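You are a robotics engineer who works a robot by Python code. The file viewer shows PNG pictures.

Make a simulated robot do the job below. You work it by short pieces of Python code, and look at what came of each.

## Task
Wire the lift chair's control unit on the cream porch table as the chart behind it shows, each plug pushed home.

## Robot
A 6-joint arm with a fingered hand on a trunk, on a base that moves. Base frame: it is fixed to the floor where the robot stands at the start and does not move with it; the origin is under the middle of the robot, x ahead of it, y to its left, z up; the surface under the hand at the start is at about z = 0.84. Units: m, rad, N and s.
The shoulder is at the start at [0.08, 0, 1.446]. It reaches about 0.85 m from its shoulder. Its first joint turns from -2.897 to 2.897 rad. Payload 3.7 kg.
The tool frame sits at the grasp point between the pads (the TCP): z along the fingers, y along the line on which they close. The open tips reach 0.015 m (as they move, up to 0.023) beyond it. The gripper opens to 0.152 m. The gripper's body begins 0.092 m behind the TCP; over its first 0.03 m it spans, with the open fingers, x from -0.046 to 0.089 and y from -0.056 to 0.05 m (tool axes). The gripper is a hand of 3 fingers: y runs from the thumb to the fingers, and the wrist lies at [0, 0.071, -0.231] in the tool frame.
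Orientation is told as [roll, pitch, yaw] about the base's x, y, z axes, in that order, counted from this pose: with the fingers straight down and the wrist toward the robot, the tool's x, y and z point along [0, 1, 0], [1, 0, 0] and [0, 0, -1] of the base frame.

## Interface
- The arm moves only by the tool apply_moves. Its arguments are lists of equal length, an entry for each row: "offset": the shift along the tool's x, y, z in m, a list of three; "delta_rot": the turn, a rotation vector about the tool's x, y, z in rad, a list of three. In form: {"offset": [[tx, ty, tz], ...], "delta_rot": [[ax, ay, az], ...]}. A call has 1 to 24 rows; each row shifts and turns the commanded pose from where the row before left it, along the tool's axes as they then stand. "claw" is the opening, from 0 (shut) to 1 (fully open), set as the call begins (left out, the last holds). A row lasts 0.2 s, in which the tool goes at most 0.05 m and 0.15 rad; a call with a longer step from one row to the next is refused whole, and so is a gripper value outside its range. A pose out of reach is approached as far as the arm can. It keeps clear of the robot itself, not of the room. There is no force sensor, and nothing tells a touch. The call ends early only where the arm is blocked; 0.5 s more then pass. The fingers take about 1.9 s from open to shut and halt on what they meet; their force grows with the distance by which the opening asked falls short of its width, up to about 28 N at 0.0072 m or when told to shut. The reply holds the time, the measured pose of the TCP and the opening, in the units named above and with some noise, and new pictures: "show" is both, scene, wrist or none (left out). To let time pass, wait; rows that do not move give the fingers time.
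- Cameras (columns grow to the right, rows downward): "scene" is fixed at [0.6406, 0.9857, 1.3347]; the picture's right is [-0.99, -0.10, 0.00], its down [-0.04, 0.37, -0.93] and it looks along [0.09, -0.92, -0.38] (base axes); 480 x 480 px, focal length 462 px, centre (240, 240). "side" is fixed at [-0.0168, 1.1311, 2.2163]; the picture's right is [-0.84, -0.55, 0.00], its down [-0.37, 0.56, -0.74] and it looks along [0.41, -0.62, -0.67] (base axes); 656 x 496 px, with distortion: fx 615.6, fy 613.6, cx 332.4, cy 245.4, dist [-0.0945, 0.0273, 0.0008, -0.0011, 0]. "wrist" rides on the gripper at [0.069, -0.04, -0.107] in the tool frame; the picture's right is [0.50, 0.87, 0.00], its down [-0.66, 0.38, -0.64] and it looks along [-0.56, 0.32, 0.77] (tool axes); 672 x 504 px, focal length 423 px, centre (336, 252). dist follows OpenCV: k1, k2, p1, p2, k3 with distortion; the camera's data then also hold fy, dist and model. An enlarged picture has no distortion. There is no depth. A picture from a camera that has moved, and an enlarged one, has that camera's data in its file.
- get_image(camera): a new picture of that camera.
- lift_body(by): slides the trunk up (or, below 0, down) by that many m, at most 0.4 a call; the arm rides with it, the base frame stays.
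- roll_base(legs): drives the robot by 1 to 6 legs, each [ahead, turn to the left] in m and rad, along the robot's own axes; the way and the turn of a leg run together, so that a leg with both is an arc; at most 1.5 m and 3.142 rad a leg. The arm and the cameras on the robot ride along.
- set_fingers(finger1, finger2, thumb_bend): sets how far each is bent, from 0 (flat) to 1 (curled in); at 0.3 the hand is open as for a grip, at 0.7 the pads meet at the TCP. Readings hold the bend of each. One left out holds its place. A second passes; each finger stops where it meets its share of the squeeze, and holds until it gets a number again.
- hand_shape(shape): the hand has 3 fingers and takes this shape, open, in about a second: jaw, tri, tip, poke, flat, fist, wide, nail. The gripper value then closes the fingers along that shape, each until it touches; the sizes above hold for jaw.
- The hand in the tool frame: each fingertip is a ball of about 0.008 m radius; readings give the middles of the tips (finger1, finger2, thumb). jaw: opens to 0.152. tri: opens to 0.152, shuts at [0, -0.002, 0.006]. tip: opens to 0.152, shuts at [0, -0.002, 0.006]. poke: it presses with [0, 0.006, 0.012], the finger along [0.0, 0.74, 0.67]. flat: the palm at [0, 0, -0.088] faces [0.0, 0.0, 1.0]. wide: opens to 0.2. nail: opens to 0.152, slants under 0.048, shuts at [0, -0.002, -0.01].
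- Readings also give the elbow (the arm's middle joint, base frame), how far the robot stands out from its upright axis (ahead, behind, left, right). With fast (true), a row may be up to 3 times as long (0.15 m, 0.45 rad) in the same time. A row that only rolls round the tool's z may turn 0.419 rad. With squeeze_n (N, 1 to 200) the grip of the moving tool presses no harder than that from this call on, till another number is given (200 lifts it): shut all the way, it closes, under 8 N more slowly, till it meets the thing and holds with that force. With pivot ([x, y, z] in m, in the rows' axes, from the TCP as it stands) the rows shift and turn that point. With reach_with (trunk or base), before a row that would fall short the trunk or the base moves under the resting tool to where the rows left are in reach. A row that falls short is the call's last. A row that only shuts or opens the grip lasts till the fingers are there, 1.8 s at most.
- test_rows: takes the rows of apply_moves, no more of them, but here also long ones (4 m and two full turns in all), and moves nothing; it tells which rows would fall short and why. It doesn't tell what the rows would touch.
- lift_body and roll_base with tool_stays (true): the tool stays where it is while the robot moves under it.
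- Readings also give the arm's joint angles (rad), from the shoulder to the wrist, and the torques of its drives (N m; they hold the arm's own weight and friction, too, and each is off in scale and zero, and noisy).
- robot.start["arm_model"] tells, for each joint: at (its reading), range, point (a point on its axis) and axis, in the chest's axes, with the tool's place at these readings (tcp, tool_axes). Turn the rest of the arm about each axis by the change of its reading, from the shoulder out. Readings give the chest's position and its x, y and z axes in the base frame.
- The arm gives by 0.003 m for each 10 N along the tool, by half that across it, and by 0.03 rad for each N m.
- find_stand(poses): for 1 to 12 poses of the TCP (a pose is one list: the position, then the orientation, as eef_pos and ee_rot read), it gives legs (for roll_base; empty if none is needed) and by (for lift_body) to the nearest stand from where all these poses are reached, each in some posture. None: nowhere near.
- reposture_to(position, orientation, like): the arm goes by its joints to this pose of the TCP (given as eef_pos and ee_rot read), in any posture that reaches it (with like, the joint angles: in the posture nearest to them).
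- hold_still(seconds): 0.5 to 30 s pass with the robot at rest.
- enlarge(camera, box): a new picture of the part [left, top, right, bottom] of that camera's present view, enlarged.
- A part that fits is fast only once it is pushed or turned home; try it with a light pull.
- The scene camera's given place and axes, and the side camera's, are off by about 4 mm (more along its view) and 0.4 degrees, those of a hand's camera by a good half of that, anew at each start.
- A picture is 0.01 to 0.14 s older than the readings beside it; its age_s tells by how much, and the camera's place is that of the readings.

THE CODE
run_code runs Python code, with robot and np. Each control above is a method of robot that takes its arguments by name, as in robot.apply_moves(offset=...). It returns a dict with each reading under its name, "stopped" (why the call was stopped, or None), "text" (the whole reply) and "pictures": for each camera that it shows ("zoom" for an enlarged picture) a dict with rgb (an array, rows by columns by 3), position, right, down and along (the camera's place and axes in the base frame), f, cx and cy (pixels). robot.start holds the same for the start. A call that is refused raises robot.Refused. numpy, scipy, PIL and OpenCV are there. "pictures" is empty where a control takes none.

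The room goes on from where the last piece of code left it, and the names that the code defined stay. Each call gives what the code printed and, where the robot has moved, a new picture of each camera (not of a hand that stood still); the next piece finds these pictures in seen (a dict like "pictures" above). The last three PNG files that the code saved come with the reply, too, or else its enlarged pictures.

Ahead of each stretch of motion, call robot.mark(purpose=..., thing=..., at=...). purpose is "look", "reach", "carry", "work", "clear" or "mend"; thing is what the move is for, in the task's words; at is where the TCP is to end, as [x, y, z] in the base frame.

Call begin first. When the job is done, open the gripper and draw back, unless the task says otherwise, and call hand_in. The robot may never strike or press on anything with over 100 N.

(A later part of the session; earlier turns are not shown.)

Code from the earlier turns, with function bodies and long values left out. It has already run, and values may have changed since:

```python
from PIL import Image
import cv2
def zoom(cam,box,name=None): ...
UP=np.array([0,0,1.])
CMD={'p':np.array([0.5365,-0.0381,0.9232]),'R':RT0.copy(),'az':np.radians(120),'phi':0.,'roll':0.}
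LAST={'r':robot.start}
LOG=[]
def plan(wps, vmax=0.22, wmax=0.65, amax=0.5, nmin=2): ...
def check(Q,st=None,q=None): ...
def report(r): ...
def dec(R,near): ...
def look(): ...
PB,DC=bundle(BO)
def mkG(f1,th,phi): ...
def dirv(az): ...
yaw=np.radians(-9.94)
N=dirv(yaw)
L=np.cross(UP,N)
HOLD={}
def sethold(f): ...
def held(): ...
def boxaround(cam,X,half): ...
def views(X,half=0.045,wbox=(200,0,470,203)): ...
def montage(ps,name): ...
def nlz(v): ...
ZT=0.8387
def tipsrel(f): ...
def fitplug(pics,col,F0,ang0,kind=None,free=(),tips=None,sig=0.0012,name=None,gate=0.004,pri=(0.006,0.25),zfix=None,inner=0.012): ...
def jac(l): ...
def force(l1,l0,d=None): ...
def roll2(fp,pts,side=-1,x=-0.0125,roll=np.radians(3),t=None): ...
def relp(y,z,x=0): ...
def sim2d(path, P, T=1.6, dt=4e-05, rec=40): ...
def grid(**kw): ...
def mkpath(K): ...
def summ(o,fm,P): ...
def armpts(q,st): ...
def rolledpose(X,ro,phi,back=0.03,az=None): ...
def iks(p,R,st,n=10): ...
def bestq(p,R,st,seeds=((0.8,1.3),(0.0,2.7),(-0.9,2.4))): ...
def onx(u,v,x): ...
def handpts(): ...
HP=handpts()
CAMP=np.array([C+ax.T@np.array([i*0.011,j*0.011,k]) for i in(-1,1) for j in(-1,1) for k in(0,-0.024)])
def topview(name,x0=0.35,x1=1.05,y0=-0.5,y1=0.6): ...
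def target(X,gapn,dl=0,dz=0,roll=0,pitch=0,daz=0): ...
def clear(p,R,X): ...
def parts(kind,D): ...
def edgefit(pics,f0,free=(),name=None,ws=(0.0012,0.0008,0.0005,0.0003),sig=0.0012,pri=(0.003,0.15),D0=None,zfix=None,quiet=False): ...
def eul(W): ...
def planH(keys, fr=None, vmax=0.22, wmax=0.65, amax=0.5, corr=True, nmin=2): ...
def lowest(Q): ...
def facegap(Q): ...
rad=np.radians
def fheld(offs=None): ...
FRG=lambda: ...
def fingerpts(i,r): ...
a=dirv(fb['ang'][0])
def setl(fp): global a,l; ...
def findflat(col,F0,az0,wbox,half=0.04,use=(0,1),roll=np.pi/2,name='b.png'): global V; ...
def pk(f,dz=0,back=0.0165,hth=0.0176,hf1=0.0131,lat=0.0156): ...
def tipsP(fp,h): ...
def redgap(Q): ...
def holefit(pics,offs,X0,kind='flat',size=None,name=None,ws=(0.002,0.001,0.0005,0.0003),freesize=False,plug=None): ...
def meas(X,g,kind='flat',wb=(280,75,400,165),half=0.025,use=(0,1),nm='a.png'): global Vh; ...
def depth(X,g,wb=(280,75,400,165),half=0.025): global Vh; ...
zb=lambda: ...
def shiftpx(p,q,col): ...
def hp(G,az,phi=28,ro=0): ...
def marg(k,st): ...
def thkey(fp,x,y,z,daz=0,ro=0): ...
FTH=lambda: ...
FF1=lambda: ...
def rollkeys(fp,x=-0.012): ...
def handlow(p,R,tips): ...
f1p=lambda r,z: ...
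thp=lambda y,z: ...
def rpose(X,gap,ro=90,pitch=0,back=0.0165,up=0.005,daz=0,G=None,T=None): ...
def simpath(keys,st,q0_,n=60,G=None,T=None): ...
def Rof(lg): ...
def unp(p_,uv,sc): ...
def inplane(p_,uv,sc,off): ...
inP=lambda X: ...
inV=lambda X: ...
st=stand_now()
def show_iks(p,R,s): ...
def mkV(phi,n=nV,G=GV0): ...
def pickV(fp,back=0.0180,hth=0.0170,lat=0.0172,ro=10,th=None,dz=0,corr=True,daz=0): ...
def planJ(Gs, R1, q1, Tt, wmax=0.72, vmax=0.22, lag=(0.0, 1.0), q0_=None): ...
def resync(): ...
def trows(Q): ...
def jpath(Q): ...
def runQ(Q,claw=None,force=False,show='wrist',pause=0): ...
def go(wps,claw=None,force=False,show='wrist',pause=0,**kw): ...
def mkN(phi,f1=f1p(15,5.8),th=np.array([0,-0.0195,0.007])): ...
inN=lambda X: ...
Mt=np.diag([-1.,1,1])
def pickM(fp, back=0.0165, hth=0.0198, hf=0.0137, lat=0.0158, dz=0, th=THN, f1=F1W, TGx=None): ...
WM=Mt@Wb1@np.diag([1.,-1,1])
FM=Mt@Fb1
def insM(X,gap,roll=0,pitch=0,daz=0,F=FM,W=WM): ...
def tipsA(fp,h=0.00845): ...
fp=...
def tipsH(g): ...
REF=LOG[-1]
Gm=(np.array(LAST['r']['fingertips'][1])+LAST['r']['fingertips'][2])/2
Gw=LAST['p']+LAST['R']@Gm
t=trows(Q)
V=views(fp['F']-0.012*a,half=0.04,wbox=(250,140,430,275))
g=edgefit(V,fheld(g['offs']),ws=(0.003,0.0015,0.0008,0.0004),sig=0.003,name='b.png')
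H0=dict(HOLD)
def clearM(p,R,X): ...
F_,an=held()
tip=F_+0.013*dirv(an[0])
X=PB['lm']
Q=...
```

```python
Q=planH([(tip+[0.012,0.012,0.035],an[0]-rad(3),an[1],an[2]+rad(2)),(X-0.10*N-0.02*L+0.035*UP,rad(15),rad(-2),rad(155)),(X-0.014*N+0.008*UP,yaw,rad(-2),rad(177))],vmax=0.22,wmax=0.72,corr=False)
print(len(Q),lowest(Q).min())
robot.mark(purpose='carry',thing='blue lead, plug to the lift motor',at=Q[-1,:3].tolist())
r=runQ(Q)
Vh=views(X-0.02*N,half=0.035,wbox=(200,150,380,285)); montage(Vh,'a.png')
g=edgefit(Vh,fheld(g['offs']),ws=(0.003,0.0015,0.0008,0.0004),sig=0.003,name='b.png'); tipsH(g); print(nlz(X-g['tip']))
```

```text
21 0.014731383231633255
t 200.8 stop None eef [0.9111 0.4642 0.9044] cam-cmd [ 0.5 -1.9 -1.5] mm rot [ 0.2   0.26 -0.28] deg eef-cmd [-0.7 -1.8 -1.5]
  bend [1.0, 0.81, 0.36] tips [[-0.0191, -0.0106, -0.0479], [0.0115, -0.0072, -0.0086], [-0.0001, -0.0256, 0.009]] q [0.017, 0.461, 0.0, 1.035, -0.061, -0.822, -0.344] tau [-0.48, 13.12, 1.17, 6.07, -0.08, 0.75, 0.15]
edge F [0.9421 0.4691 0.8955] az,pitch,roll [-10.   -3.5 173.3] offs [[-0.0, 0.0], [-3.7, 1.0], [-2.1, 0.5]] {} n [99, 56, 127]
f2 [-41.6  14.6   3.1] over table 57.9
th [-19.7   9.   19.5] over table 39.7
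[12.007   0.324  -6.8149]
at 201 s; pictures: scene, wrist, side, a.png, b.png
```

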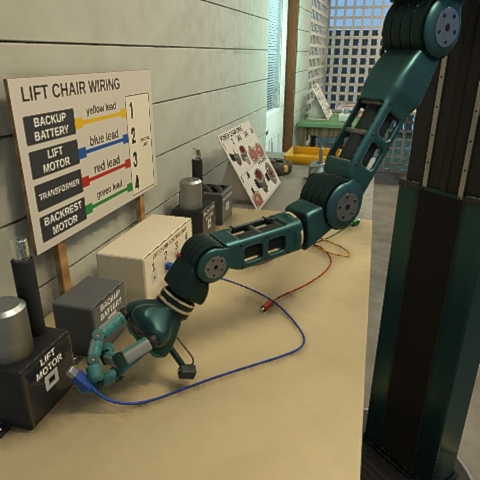

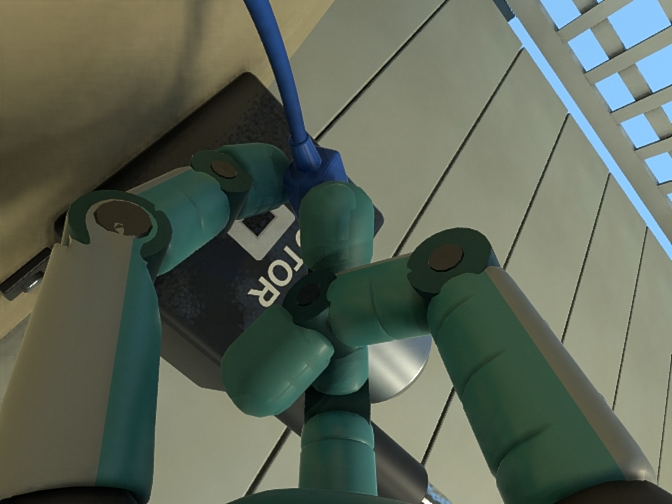

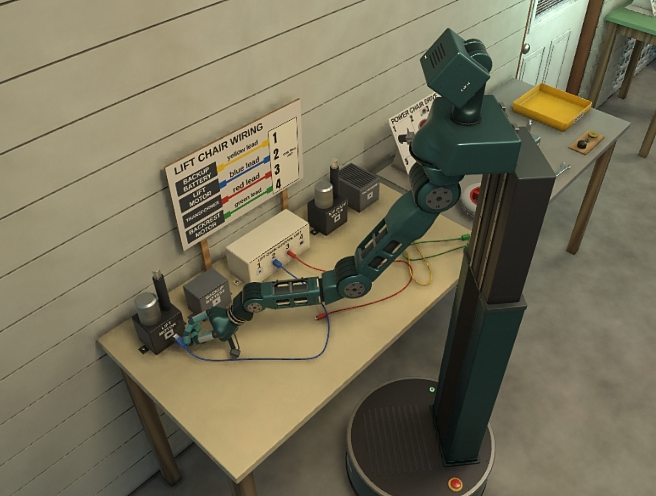

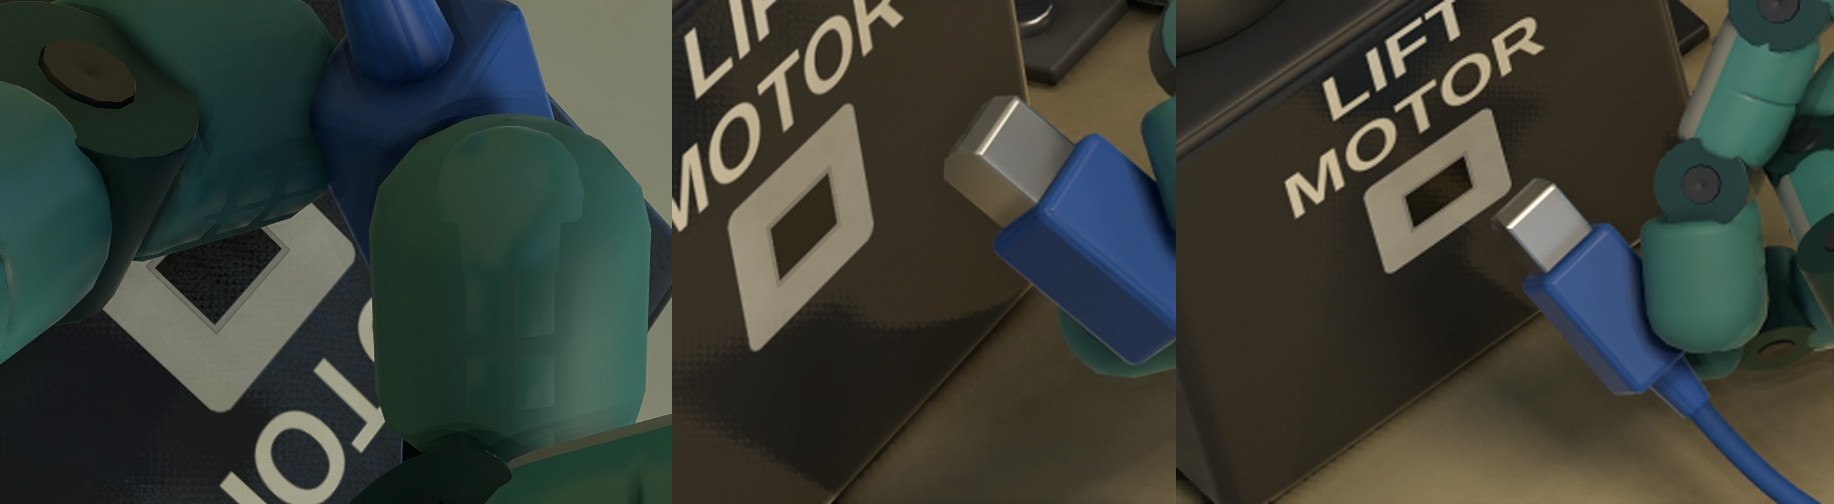

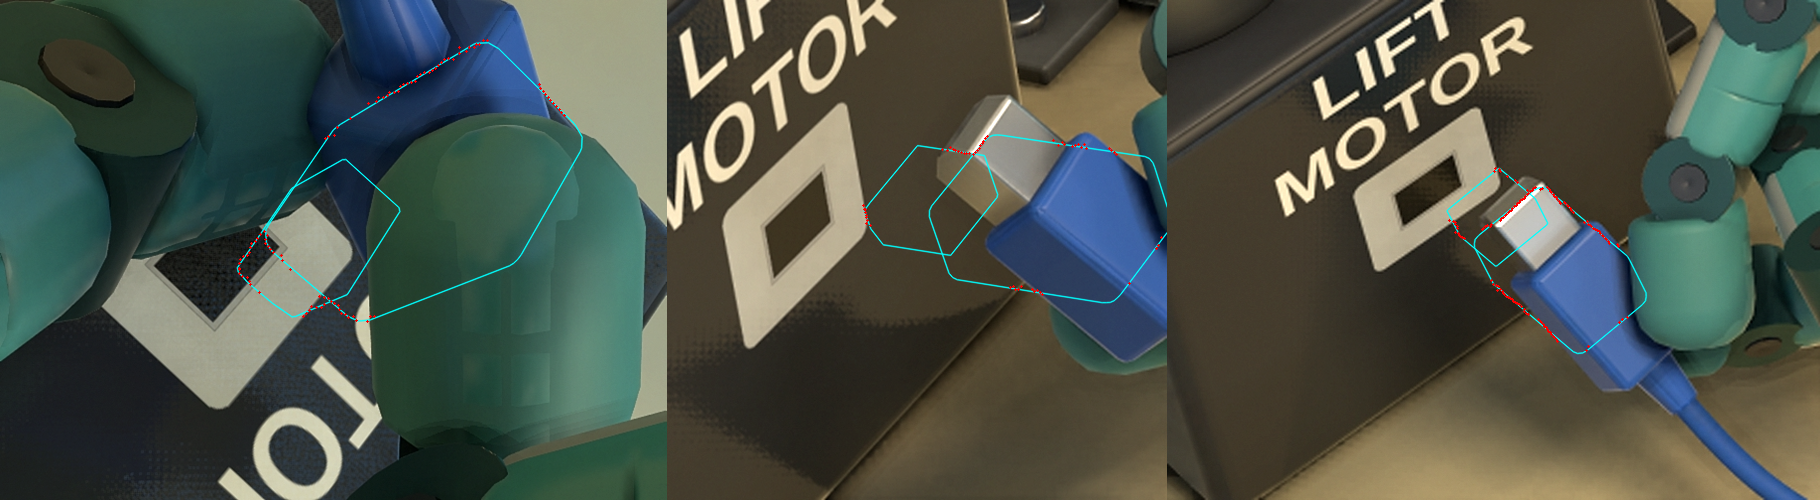

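```python
Vh=views(X-0.035*N+0.005*UP,half=0.045,wbox=(230,110,410,245))
f0=fitplug(Vh[1:],'blue',X-0.03*N+0.010*UP,[yaw-rad(5),rad(32),rad(178)],pri=(0.01,np.array([0.4,0.4,0.4])),gate=0.008,inner=0.008)
g=edgefit(Vh,dict(f0,offs=np.vstack([np.zeros((1,3)),f0['offs']])),ws=(0.003,0.0015,0.0008,0.0004),sig=0.002,name='b.png'); tipsH(g); print(nlz(X-g['tip']))
sethold(g); print(HOLD['W'].round(3),HOLD['F'])
Xc=LAST['p']+LAST['R']@np.array([-0.005,0,-0.03]); V2=[zoom('scene',boxaround('scene',Xc,0.075)),zoom('side',boxaround('side',Xc,0.075))]
Image.fromarray(np.hstack([cv2.resize(i['rgb'],(int(i['rgb'].shape[1]*780/i['rgb'].shape[0]),780)) for i in V2])).save('a.png')
```

```text
fit F [0.9269 0.4702 0.9019] az,pitch,roll [  1.   45.6 174.8] offs [[-0.0, 0.0], [0.1, 0.0]] {} n [217, 132] ok True
edge F [0.9278 0.4709 0.9049] az,pitch,roll [  2.5  47.5 171.2] offs [[0.0, -0.0], [-1.2, -1.8], [-0.9, -1.5]] {} n [101, 189, 209]
f2 [-26.2  10.3 -14.9] over table 57.9
th [-25.3   6.9  12.9] over table 39.7
[ 30.7935  -0.8489 -26.6495]
[[-0.706 -0.539 -0.461]
 [ 0.655 -0.248 -0.714]
 [ 0.271 -0.805  0.527]] [-0.0083  0.0019  0.0146]
at 201 s; pictures: b.png, a.png
```

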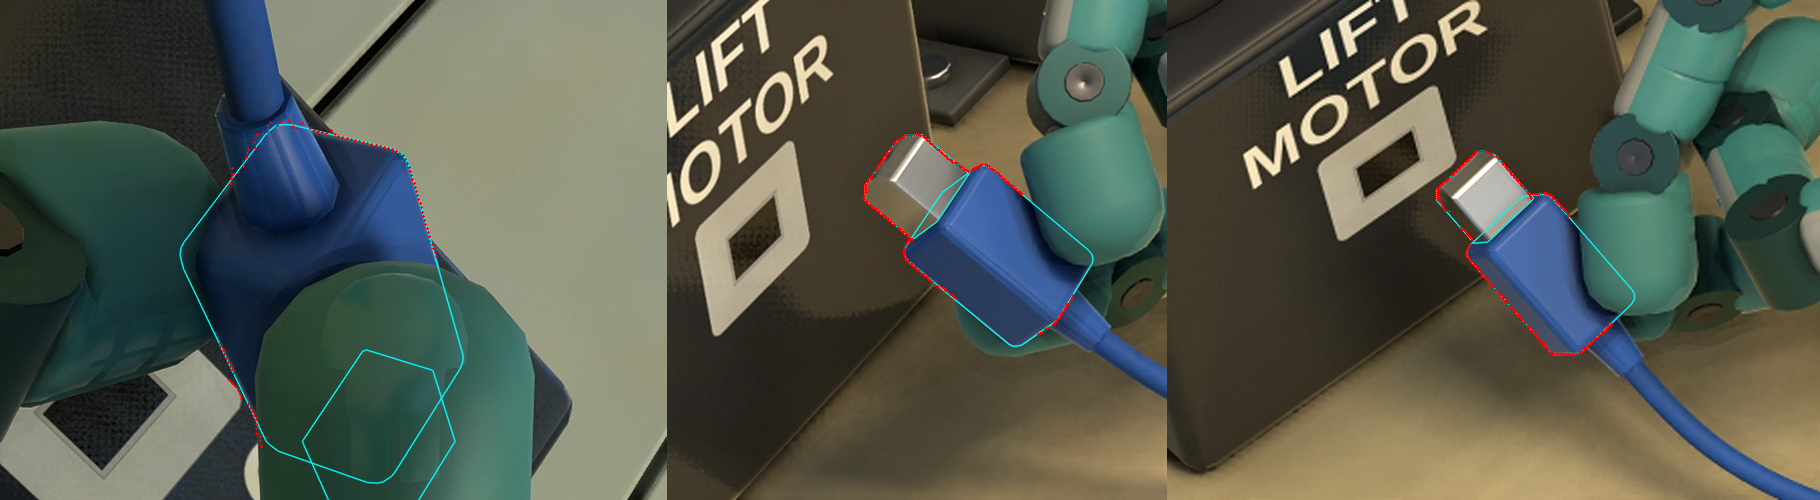

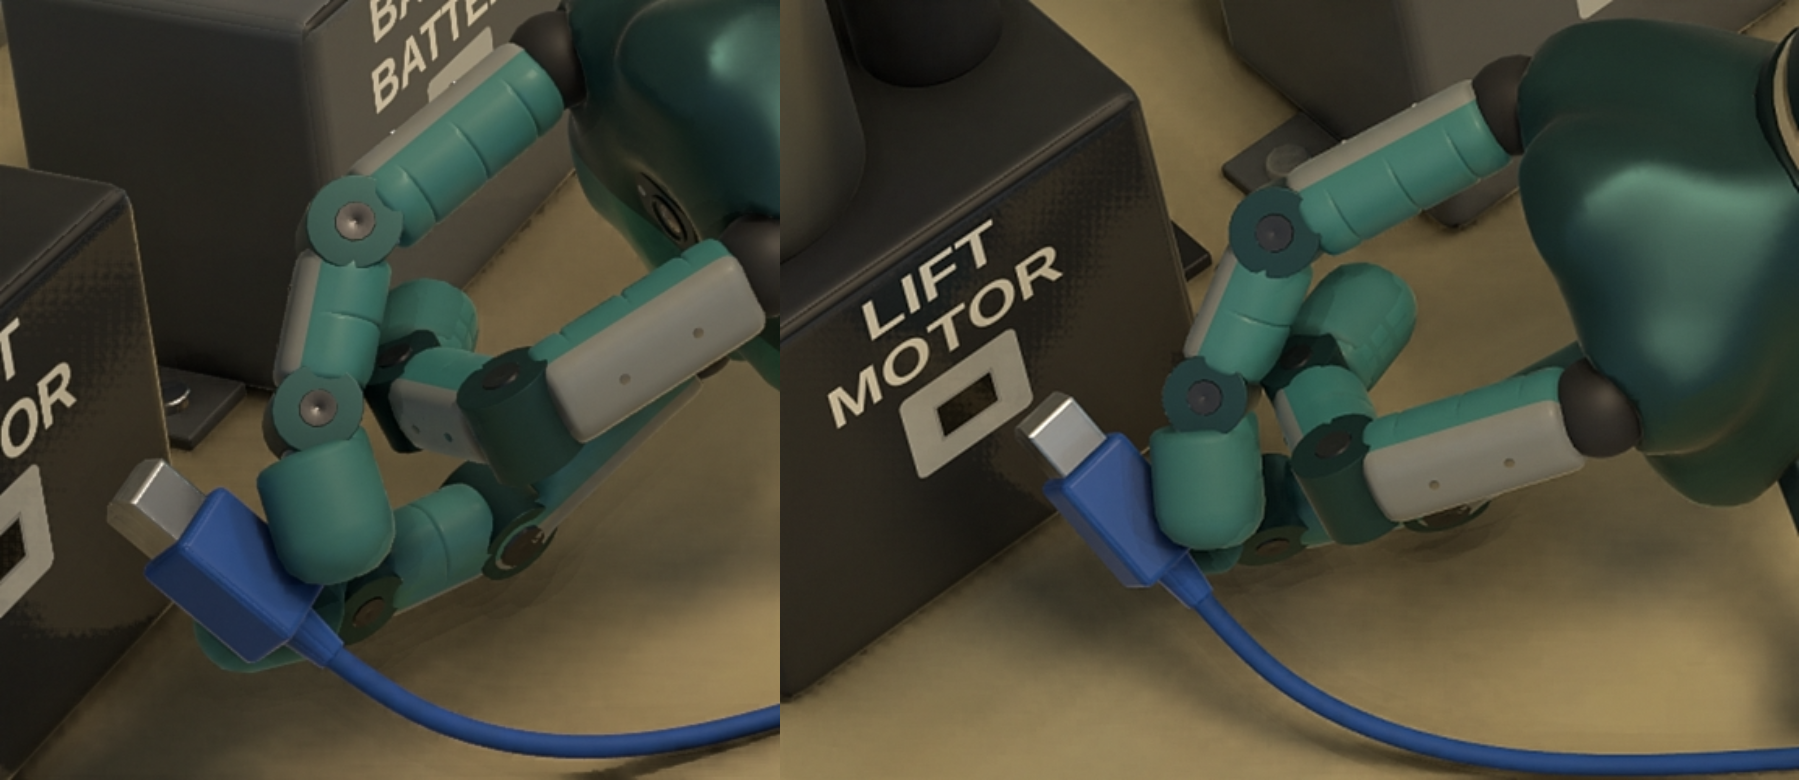

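```python
F_,an=held(); tip=F_+0.013*(LAST['R']@HOLD['W'])[:,0]
for T_,az in (((0.80,0.44),30),((0.80,0.44),45),((0.80,0.44),60),((0.76,0.42),50),((0.76,0.42),65)):
    Tz=np.r_[T_,ZT+0.0095]
    Q=planH([(tip-0.04*N-0.008*UP,an[0]+rad(8),an[1]-rad(10),an[2]-rad(20)),(Tz+[0.005,0.002,0.012],rad(az-2),0,rad(92)),(Tz,rad(az),0,rad(90))],vmax=0.2,wmax=0.72,corr=False)
    p,R=pickM(dict(F=Tz-0.013*dirv(rad(az)),ang=[rad(az)]))
    print(T_,az,check(Q),'low',lowest(Q).min().round(3),'face',facegap(Q).min().round(3),'pick',show_iks(p,R,st)[:1])
```

```text
(0.8, 0.44) 30 {'n': 13, 'margin': 0.0, 'err': 0.0695, 'jump': 0.43, 'q': array([-0.43,  0.85,  0.43, -0.68, -2.01, -0.13])} low 0.019 face 0.061 pick [([-0.47, 0.27, 1.21, -1.32, -1.25, -1.1], 0.76)]
(0.8, 0.44) 45 {'n': 14, 'margin': 0.095, 'err': 0.0398, 'jump': 0.25, 'q': array([-0.45,  0.81,  0.45, -0.86, -1.9 , -0.32])} low 0.018 face 0.06 pick [([-0.35, 0.13, 1.4, -1.25, -0.9, -1.28], 1.11)]
(0.8, 0.44) 60 {'n': 14, 'margin': 0.247, 'err': 0.0, 'jump': 0.2, 'q': array([-0.45,  0.76,  0.46, -1.01, -1.68, -0.46])} low 0.018 face 0.06 pick [([-0.17, 0.07, 1.49, -1.03, -0.51, -1.59], 1.08)]
(0.76, 0.42) 50 {'n': 14, 'margin': 0.078, 'err': 0.0, 'jump': 0.2, 'q': array([-0.51,  0.74,  0.5 , -0.91, -1.87, -0.35])} low 0.018 face 0.059 pick [([-0.37, -0.01, 1.58, -1.21, -0.85, -1.35], 0.98)]
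(0.76, 0.42) 65 {'n': 14, 'margin': 0.141, 'err': 0.0, 'jump': 0.21, 'q': array([-0.51,  0.47,  1.01, -1.06, -1.79, -0.7 ])} low 0.018 face 0.06 pick [([-0.16, -0.06, 1.64, -0.88, -0.43, -1.75], 0.93)]
at 201 s; pictures: none, as the robot has not moved
```

```python
Tz=np.r_[0.785,0.435,ZT+0.0100]; az=60
Q=planH([(tip-0.04*N-0.010*UP,an[0]+rad(10),an[1]-rad(12),an[2]-rad(22)),(Tz+[0.006,0.002,0.010],rad(az-2),0,rad(92)),(Tz,rad(az),0,rad(90))],vmax=0.2,wmax=0.72,corr=False)
t=trows(Q); print(check(Q),(lowest(Q)*1000).round(),t['text']); assert 'every row' in t['text']
robot.mark(purpose='mend',thing='blue lead, second plug: set down to grip anew',at=Q[-1,:3].tolist())
r=runQ(Q)
V=views(Tz-0.025*dirv(rad(az)),half=0.045,wbox=(230,110,410,245)); montage(V,'a.png')
```

```text
{'n': 14, 'margin': 0.215, 'err': 0.0, 'jump': 0.2, 'q': array([-0.48,  0.67,  0.65, -1.02, -1.75, -0.53])} [18. 24. 30. 36. 43. 49. 54. 59. 63. 65. 66. 65. 57. 50.] every row is in reach
fingertips at the last pose, as now bent (base frame): [[0.752, 0.417, 0.907], [0.751, 0.408, 0.858], [0.775, 0.395, 0.855]]
t 204.0 stop None eef [0.7639 0.4198 0.8566] cam-cmd [-1.4 -0.8 -0. ] mm rot [-0.03  0.34  0.17] deg eef-cmd [-0.3  0.5  0.1]
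  bend [1.0, 0.82, 0.37] tips [[-0.0191, -0.0106, -0.0479], [0.0118, -0.0078, -0.0104], [0.0001, -0.023, 0.0095]] q [-0.485, 0.667, 0.0, 0.651, -1.009, -1.758, -0.529] tau [-1.23, 13.74, 0.82, 4.39, -0.59, -0.16, 0.1]
at 204 s; pictures: scene, wrist, side, a.png
```

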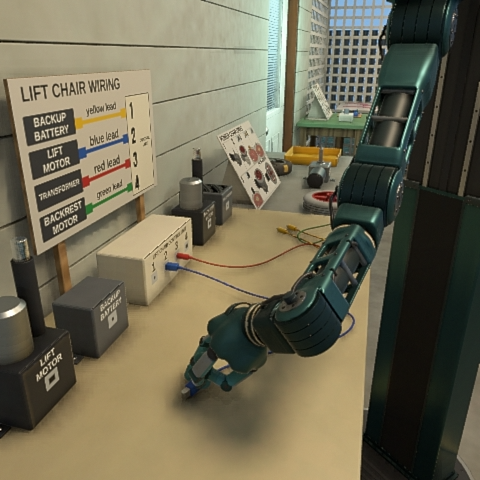

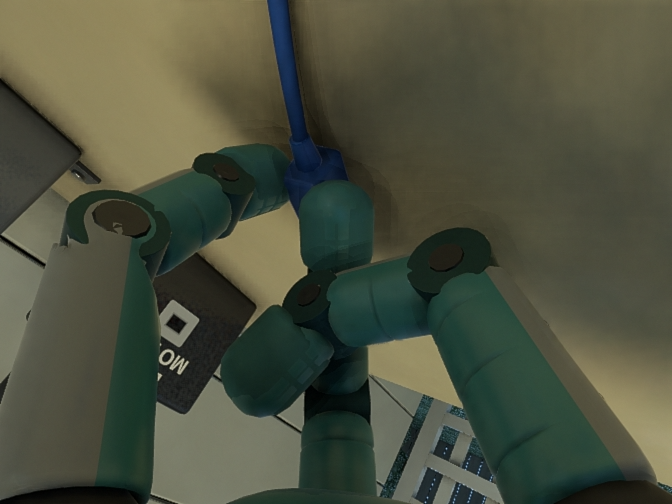

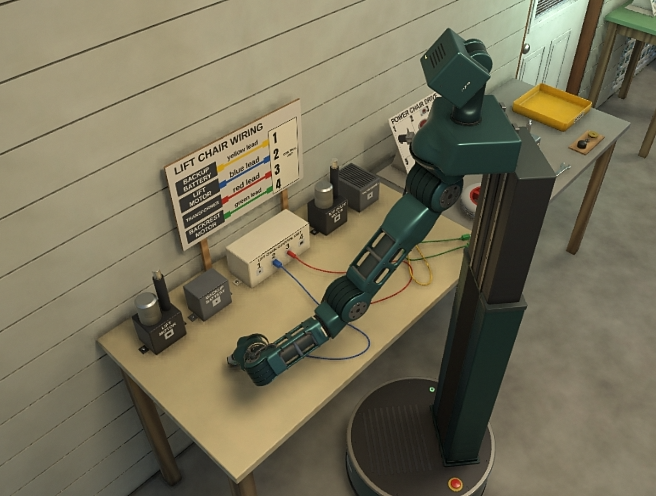

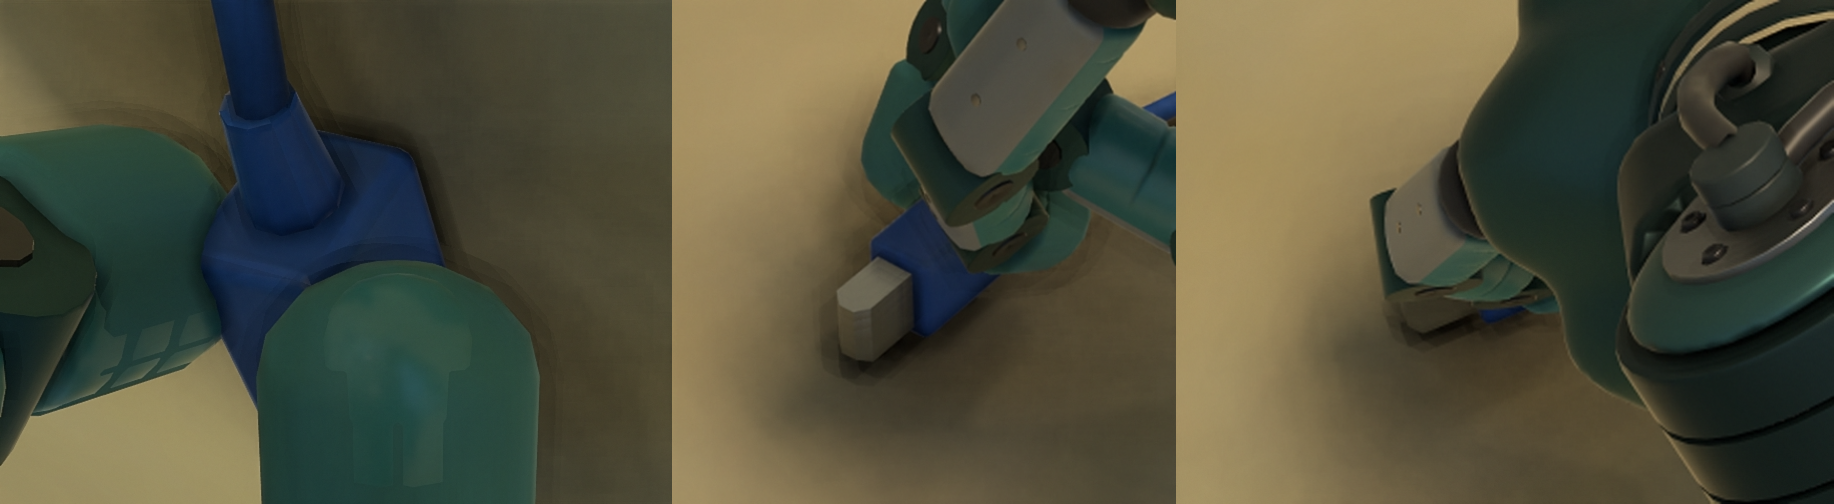

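```python
r=robot.set_fingers(finger2=0.62); report(r); look()
V=views(Tz-0.025*dirv(rad(az)),half=0.045,wbox=(230,110,410,245)); montage(V,'a.png')
```

```text
t 205.3 stop None eef [0.7631 0.4196 0.8568] eef-cmd [-1.1  0.3  0.3]
  bend [1.0, 0.62, 0.34] tips [[-0.0191, -0.0106, -0.0479], [-0.0203, 0.0108, 0.0078], [0.0001, -0.023, 0.0095]] q [-0.485, 0.668, 0.0, 0.651, -1.007, -1.756, -0.529] tau [-0.62, 13.99, 0.91, 4.22, -0.88, -0.32, 0.22]
cam-cmd [-1.  -0.9  0.2] rot [-0.    0.4   0.05]
at 205 s; pictures: scene, wrist, side, a.png
```

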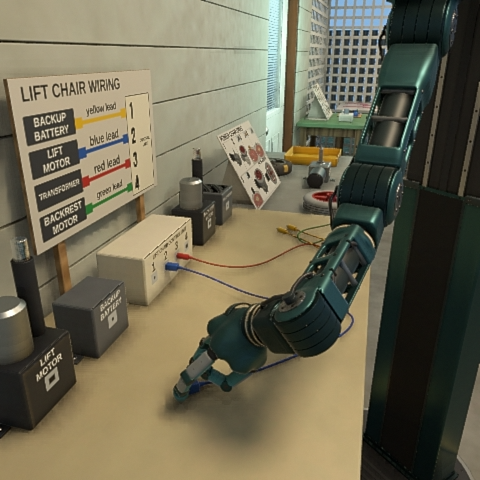

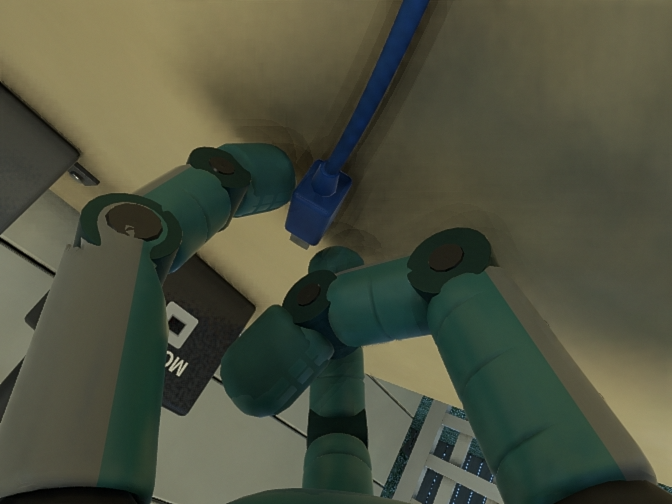

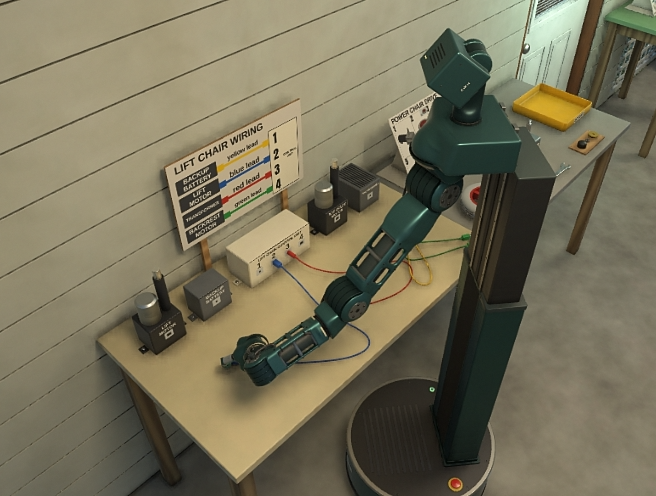

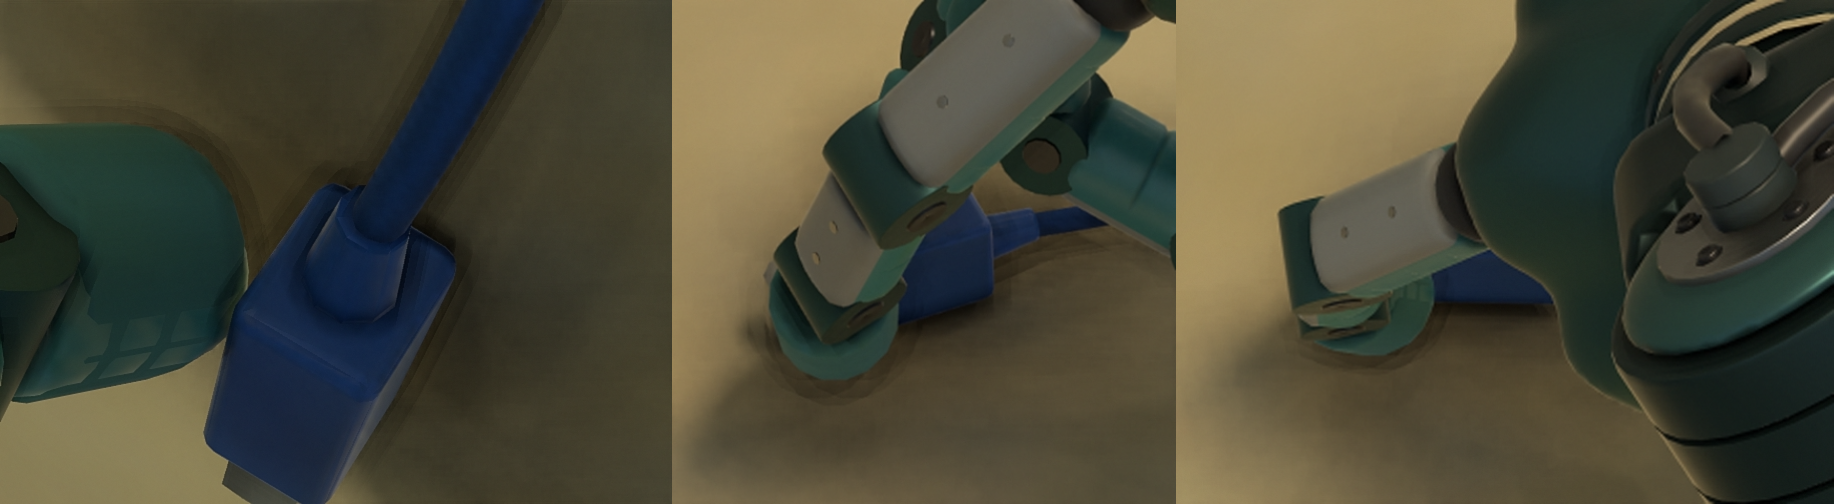

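```python
V=views(Tz-0.025*dirv(rad(az)),half=0.045,wbox=(230,135,400,262))
z=ZT+0.00845
f=fitplug(V[:1],'blue',np.r_[0.778,0.415,z],[rad(35),0,np.pi/2],zfix=z,pri=(0.01,np.array([0.3,0.01,0.01])),gate=0.006,inner=0.006)
fp=edgefit(V[:1],f,name='b.png',zfix=z,pri=(0.003,np.array([0.15,0.02,0.02]))); setl(fp); tipsA(fp)
```

```text
fit F [0.7904 0.4231 0.8473] az,pitch,roll [31.8 -0.  89.7] offs [[0.0, -0.0]] {} n [141] ok True
edge F [0.7883 0.4223 0.8492] az,pitch,roll [32.   0.2 89.3] offs [[0.0, -0.0]] {} n [225]
f2 along 0.1 left 15.9 height by plug 17.8 by table 19.8
th along -24.4 left -14.8 height by plug 13.9 by table 15.9
at 205 s; pictures: b.png
```

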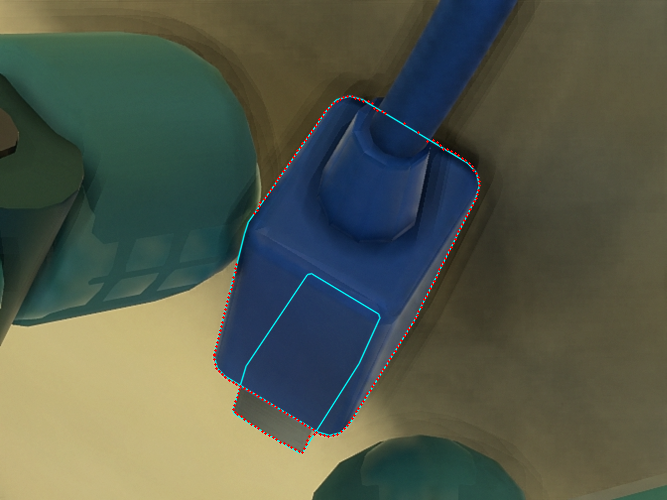

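```python
fp['F'][2]=z
TH2=np.array([0,-0.0155,0.0058]); F12=f1p(21.5,6.3)
TGx=mkG(F12,TH2,rad(39))[1]; GM=Mt@((TH2+F12)/2)
KM=dict(TGx=TGx,th=TH2,f1=F12,hth=0.0183,hf=0.0135,lat=0.0165,back=0.0155)
p0,R0=pickM(fp,**KM); p1,R1=pickM(fp,dz=0.025,**KM); qs=[q_ for q_ in iks(p1,R1,st,14) if q_[5]<0]; print(qs,show_iks(p0,R0,st))
G0=CMD['p']+CMD['R']@GM; Gk=p1+R1@GM
Qa=plan([(CMD['p']+[0,0,0.032],CMD['az'],CMD['phi'],CMD['roll'])],vmax=0.12)
robot.mark(purpose='mend',thing='blue lead, second plug: new grip',at=p1.tolist())
r=runQ(Qa,show='none')
Q=planJ([(1,Gk)],R1,qs[0],GM,wmax=0.35); t=trows(np.vstack([Q,np.r_[p0,dec(R0,Q[-1,3])]])); print(check(Q),(lowest(Q)*1000).round(),t['text']); assert 'every row' in t['text']
r=runQ(Q,claw=0.095)
```

```text
[array([-0.4224,  0.2013,  0.    ,  1.4255, -1.2342, -1.2005, -1.2874])] [([-0.42, 0.21, 1.32, -1.27, -1.17, -1.19], 0.84)]
t 206.2 stop None eef [0.7628 0.4187 0.8859] eef-cmd [-1.4 -0.6 -2.6]
  bend [1.0, 0.62, 0.34] tips [[-0.0191, -0.0106, -0.0479], [-0.02, 0.0113, 0.0059], [0.0001, -0.023, 0.0095]] q [-0.483, 0.607, 0.0, 0.892, -1.042, -1.85, -0.689] tau [-0.88, 13.88, 0.81, 3.91, -0.96, -0.21, 0.26]
{'n': 14, 'margin': 0.174, 'err': 0.0, 'jump': 0.08, 'q': array([-0.42,  0.2 ,  1.43, -1.23, -1.2 , -1.29])} [82. 81. 81. 81. 80. 80. 80. 80. 81. 81. 81. 82. 81. 80.] every row is in reach
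fingertips at the last pose, as now bent (base frame): [[0.751, 0.404, 0.904], [0.765, 0.428, 0.852], [0.791, 0.397, 0.858]]
t 209.3 stop None eef [0.7682 0.4033 0.8783] cam-cmd [ 0.1 -2.6 -0.6] mm rot [ 0.19  0.33 -0.09] deg eef-cmd [-0.1 -1.5 -0.9]
  bend [0.67, 0.66, 0.67] tips [[0.0134, 0.0068, 0.0052], [-0.0128, 0.0074, 0.0059], [0.0001, -0.0146, 0.0057]] q [-0.431, 0.194, 0.0, 1.436, -1.229, -1.211, -1.286] tau [0.17, 8.49, 1.31, 5.46, -0.85, 0.26, 0.18]
at 209 s; pictures: scene, wrist, side
```

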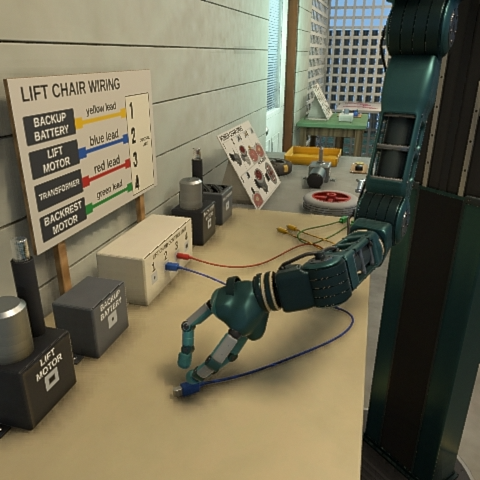

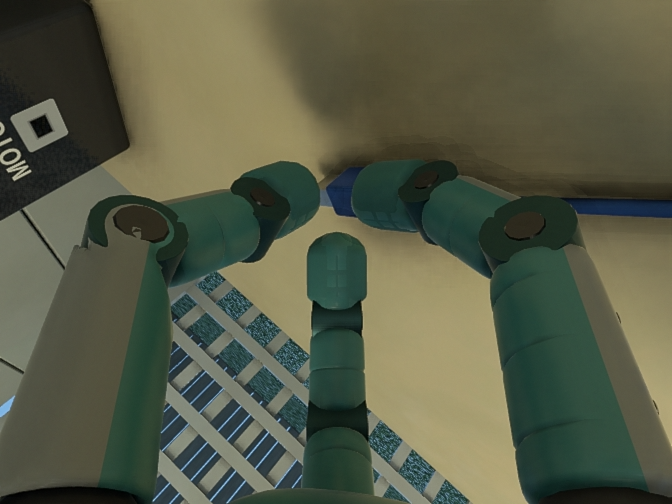

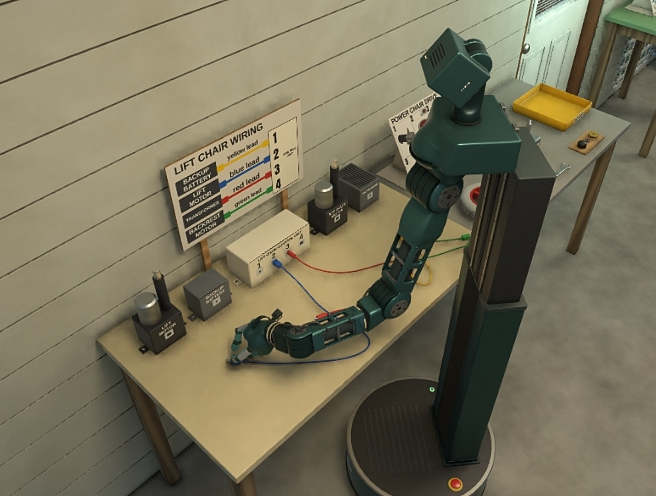

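```python
r=robot.set_fingers(finger1=1.0,finger2=0.585); report(r); look()
```

```text
t 210.6 stop None eef [0.7682 0.4032 0.8779] eef-cmd [-0.1 -1.6 -1.3]
  bend [0.91, 0.58, 0.67] tips [[-0.0192, -0.0112, -0.0282], [-0.0272, 0.0156, 0.0056], [0.0001, -0.0146, 0.0057]] q [-0.431, 0.194, 0.0, 1.438, -1.227, -1.21, -1.286] tau [0.04, 8.77, 1.15, 5.29, -0.93, 0.16, 0.15]
cam-cmd [-0.  -2.6 -1. ] rot [ 0.21  0.39 -0.06]
at 211 s; pictures: scene, wrist, side
```

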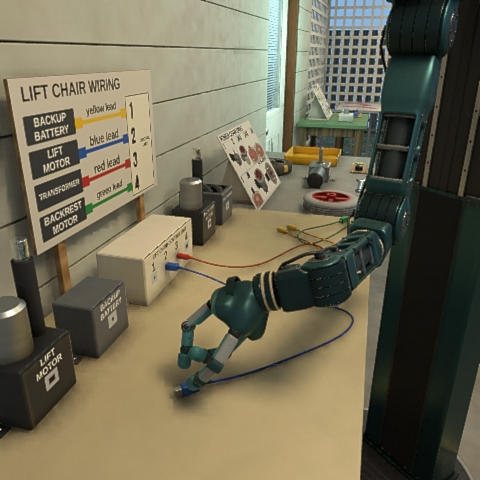

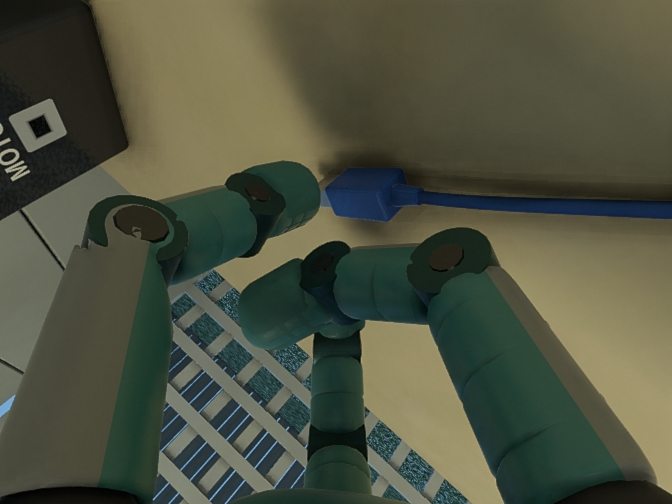

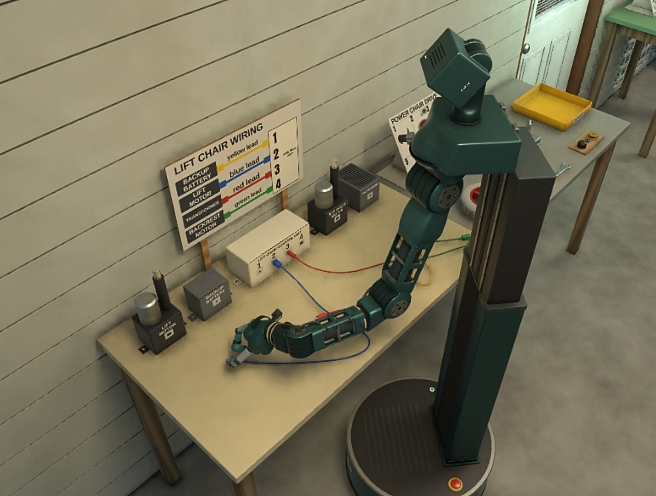

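```python
look()
V=views(fp['F']-0.012*a,half=0.04,wbox=(280,130,440,250))
f=fitplug(V[:2],'blue',fp['F'],fp['ang'],zfix=z,pri=(0.01,np.array([0.3,0.01,0.01])),gate=0.006,inner=0.006)
fp=edgefit(V[:2],f,name='b.png',ws=(0.003,0.0015,0.0008,0.0004),zfix=z,pri=(0.003,np.array([0.1,0.02,0.02]))); setl(fp); tipsA(fp); montage(V,'a.png')
```

```text
cam-cmd [-0.  -2.6 -1. ] rot [ 0.21  0.39 -0.06]
fit F [0.7873 0.4242 0.8476] az,pitch,roll [33.3  0.2 89.3] offs [[0.0, -0.0], [-1.1, 1.3]] {} n [139, 131] ok True
edge F [0.7871 0.4233 0.8484] az,pitch,roll [33.2  0.2 89.8] offs [[0.0, -0.0], [-0.5, 0.1]] {} n [252, 205]
f2 along -13.2 left 21.1 height by plug 38.4 by table 39.6
th along -17.4 left -19.3 height by plug 40.6 by table 41.8
at 211 s; pictures: b.png, a.png
```

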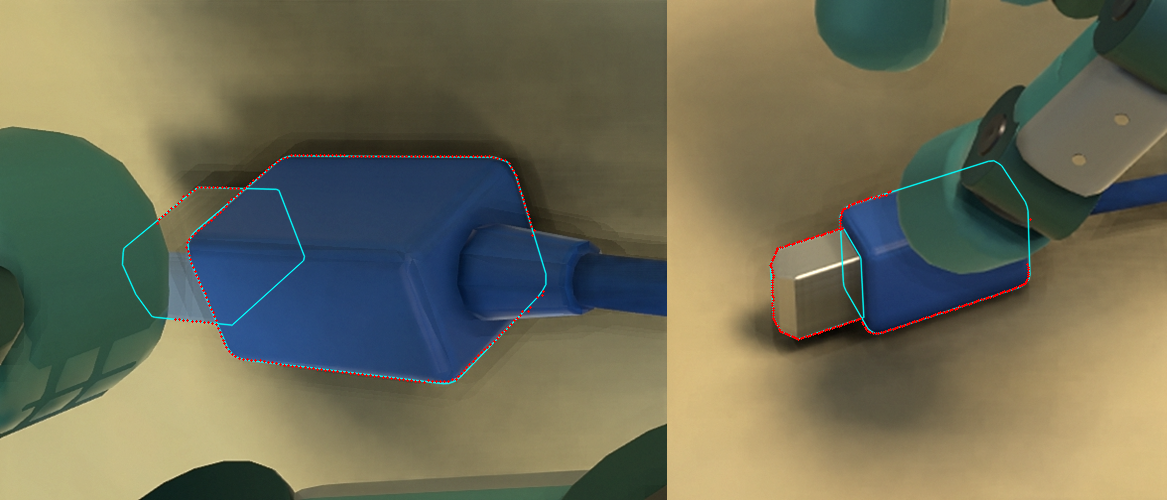

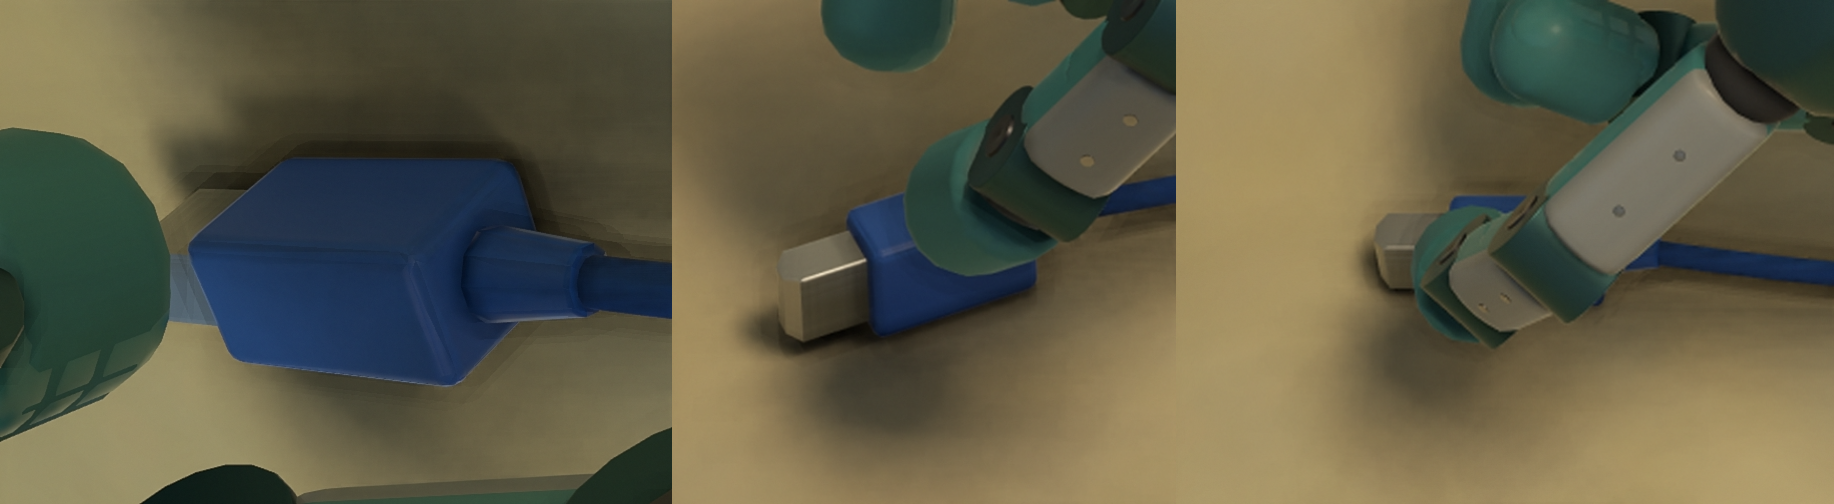

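```python
w1=relp(0.8,-8,1.3); w2=relp(0.8,-22.9,1.3)
robot.mark(purpose='reach',thing='blue lead, second plug',at=w2[0].tolist())
r=go([w1,w2],vmax=0.06)
V=views(fp['F']-0.012*a,half=0.04,wbox=(270,160,430,280))
fp=edgefit(V[:2],dict(fp,offs=fp['offs']),name='b.png',ws=(0.003,0.0015,0.0008,0.0004),zfix=z,pri=(0.003,np.array([0.05,0.02,0.02]))); setl(fp); tipsA(fp); montage(V,'a.png')
```

```text
t 211.6 stop None eef [0.7692 0.404  0.8553] cam-cmd [ 0.2 -3.  -1.3] mm rot [0.25 0.4  0.08] deg eef-cmd [ 0.2 -2.2 -1. ]
  bend [1.0, 0.58, 0.68] tips [[-0.0193, -0.0105, -0.0471], [-0.0272, 0.0156, 0.0056], [0.0001, -0.0146, 0.0057]] q [-0.431, 0.209, 0.0, 1.33, -1.262, -1.18, -1.192] tau [-0.94, 9.85, 1.01, 5.32, -0.94, 0.11, 0.27]
edge F [0.7868 0.4222 0.8476] az,pitch,roll [33.   0.4 90.2] offs [[0.0, 0.0], [0.1, 0.0]] {} n [185, 202]
f2 along -11.3 left 22.3 height by plug 16.0 by table 16.4
th along -15.2 left -18.1 height by plug 18.2 by table 18.6
at 212 s; pictures: scene, wrist, side, b.png, a.png
```

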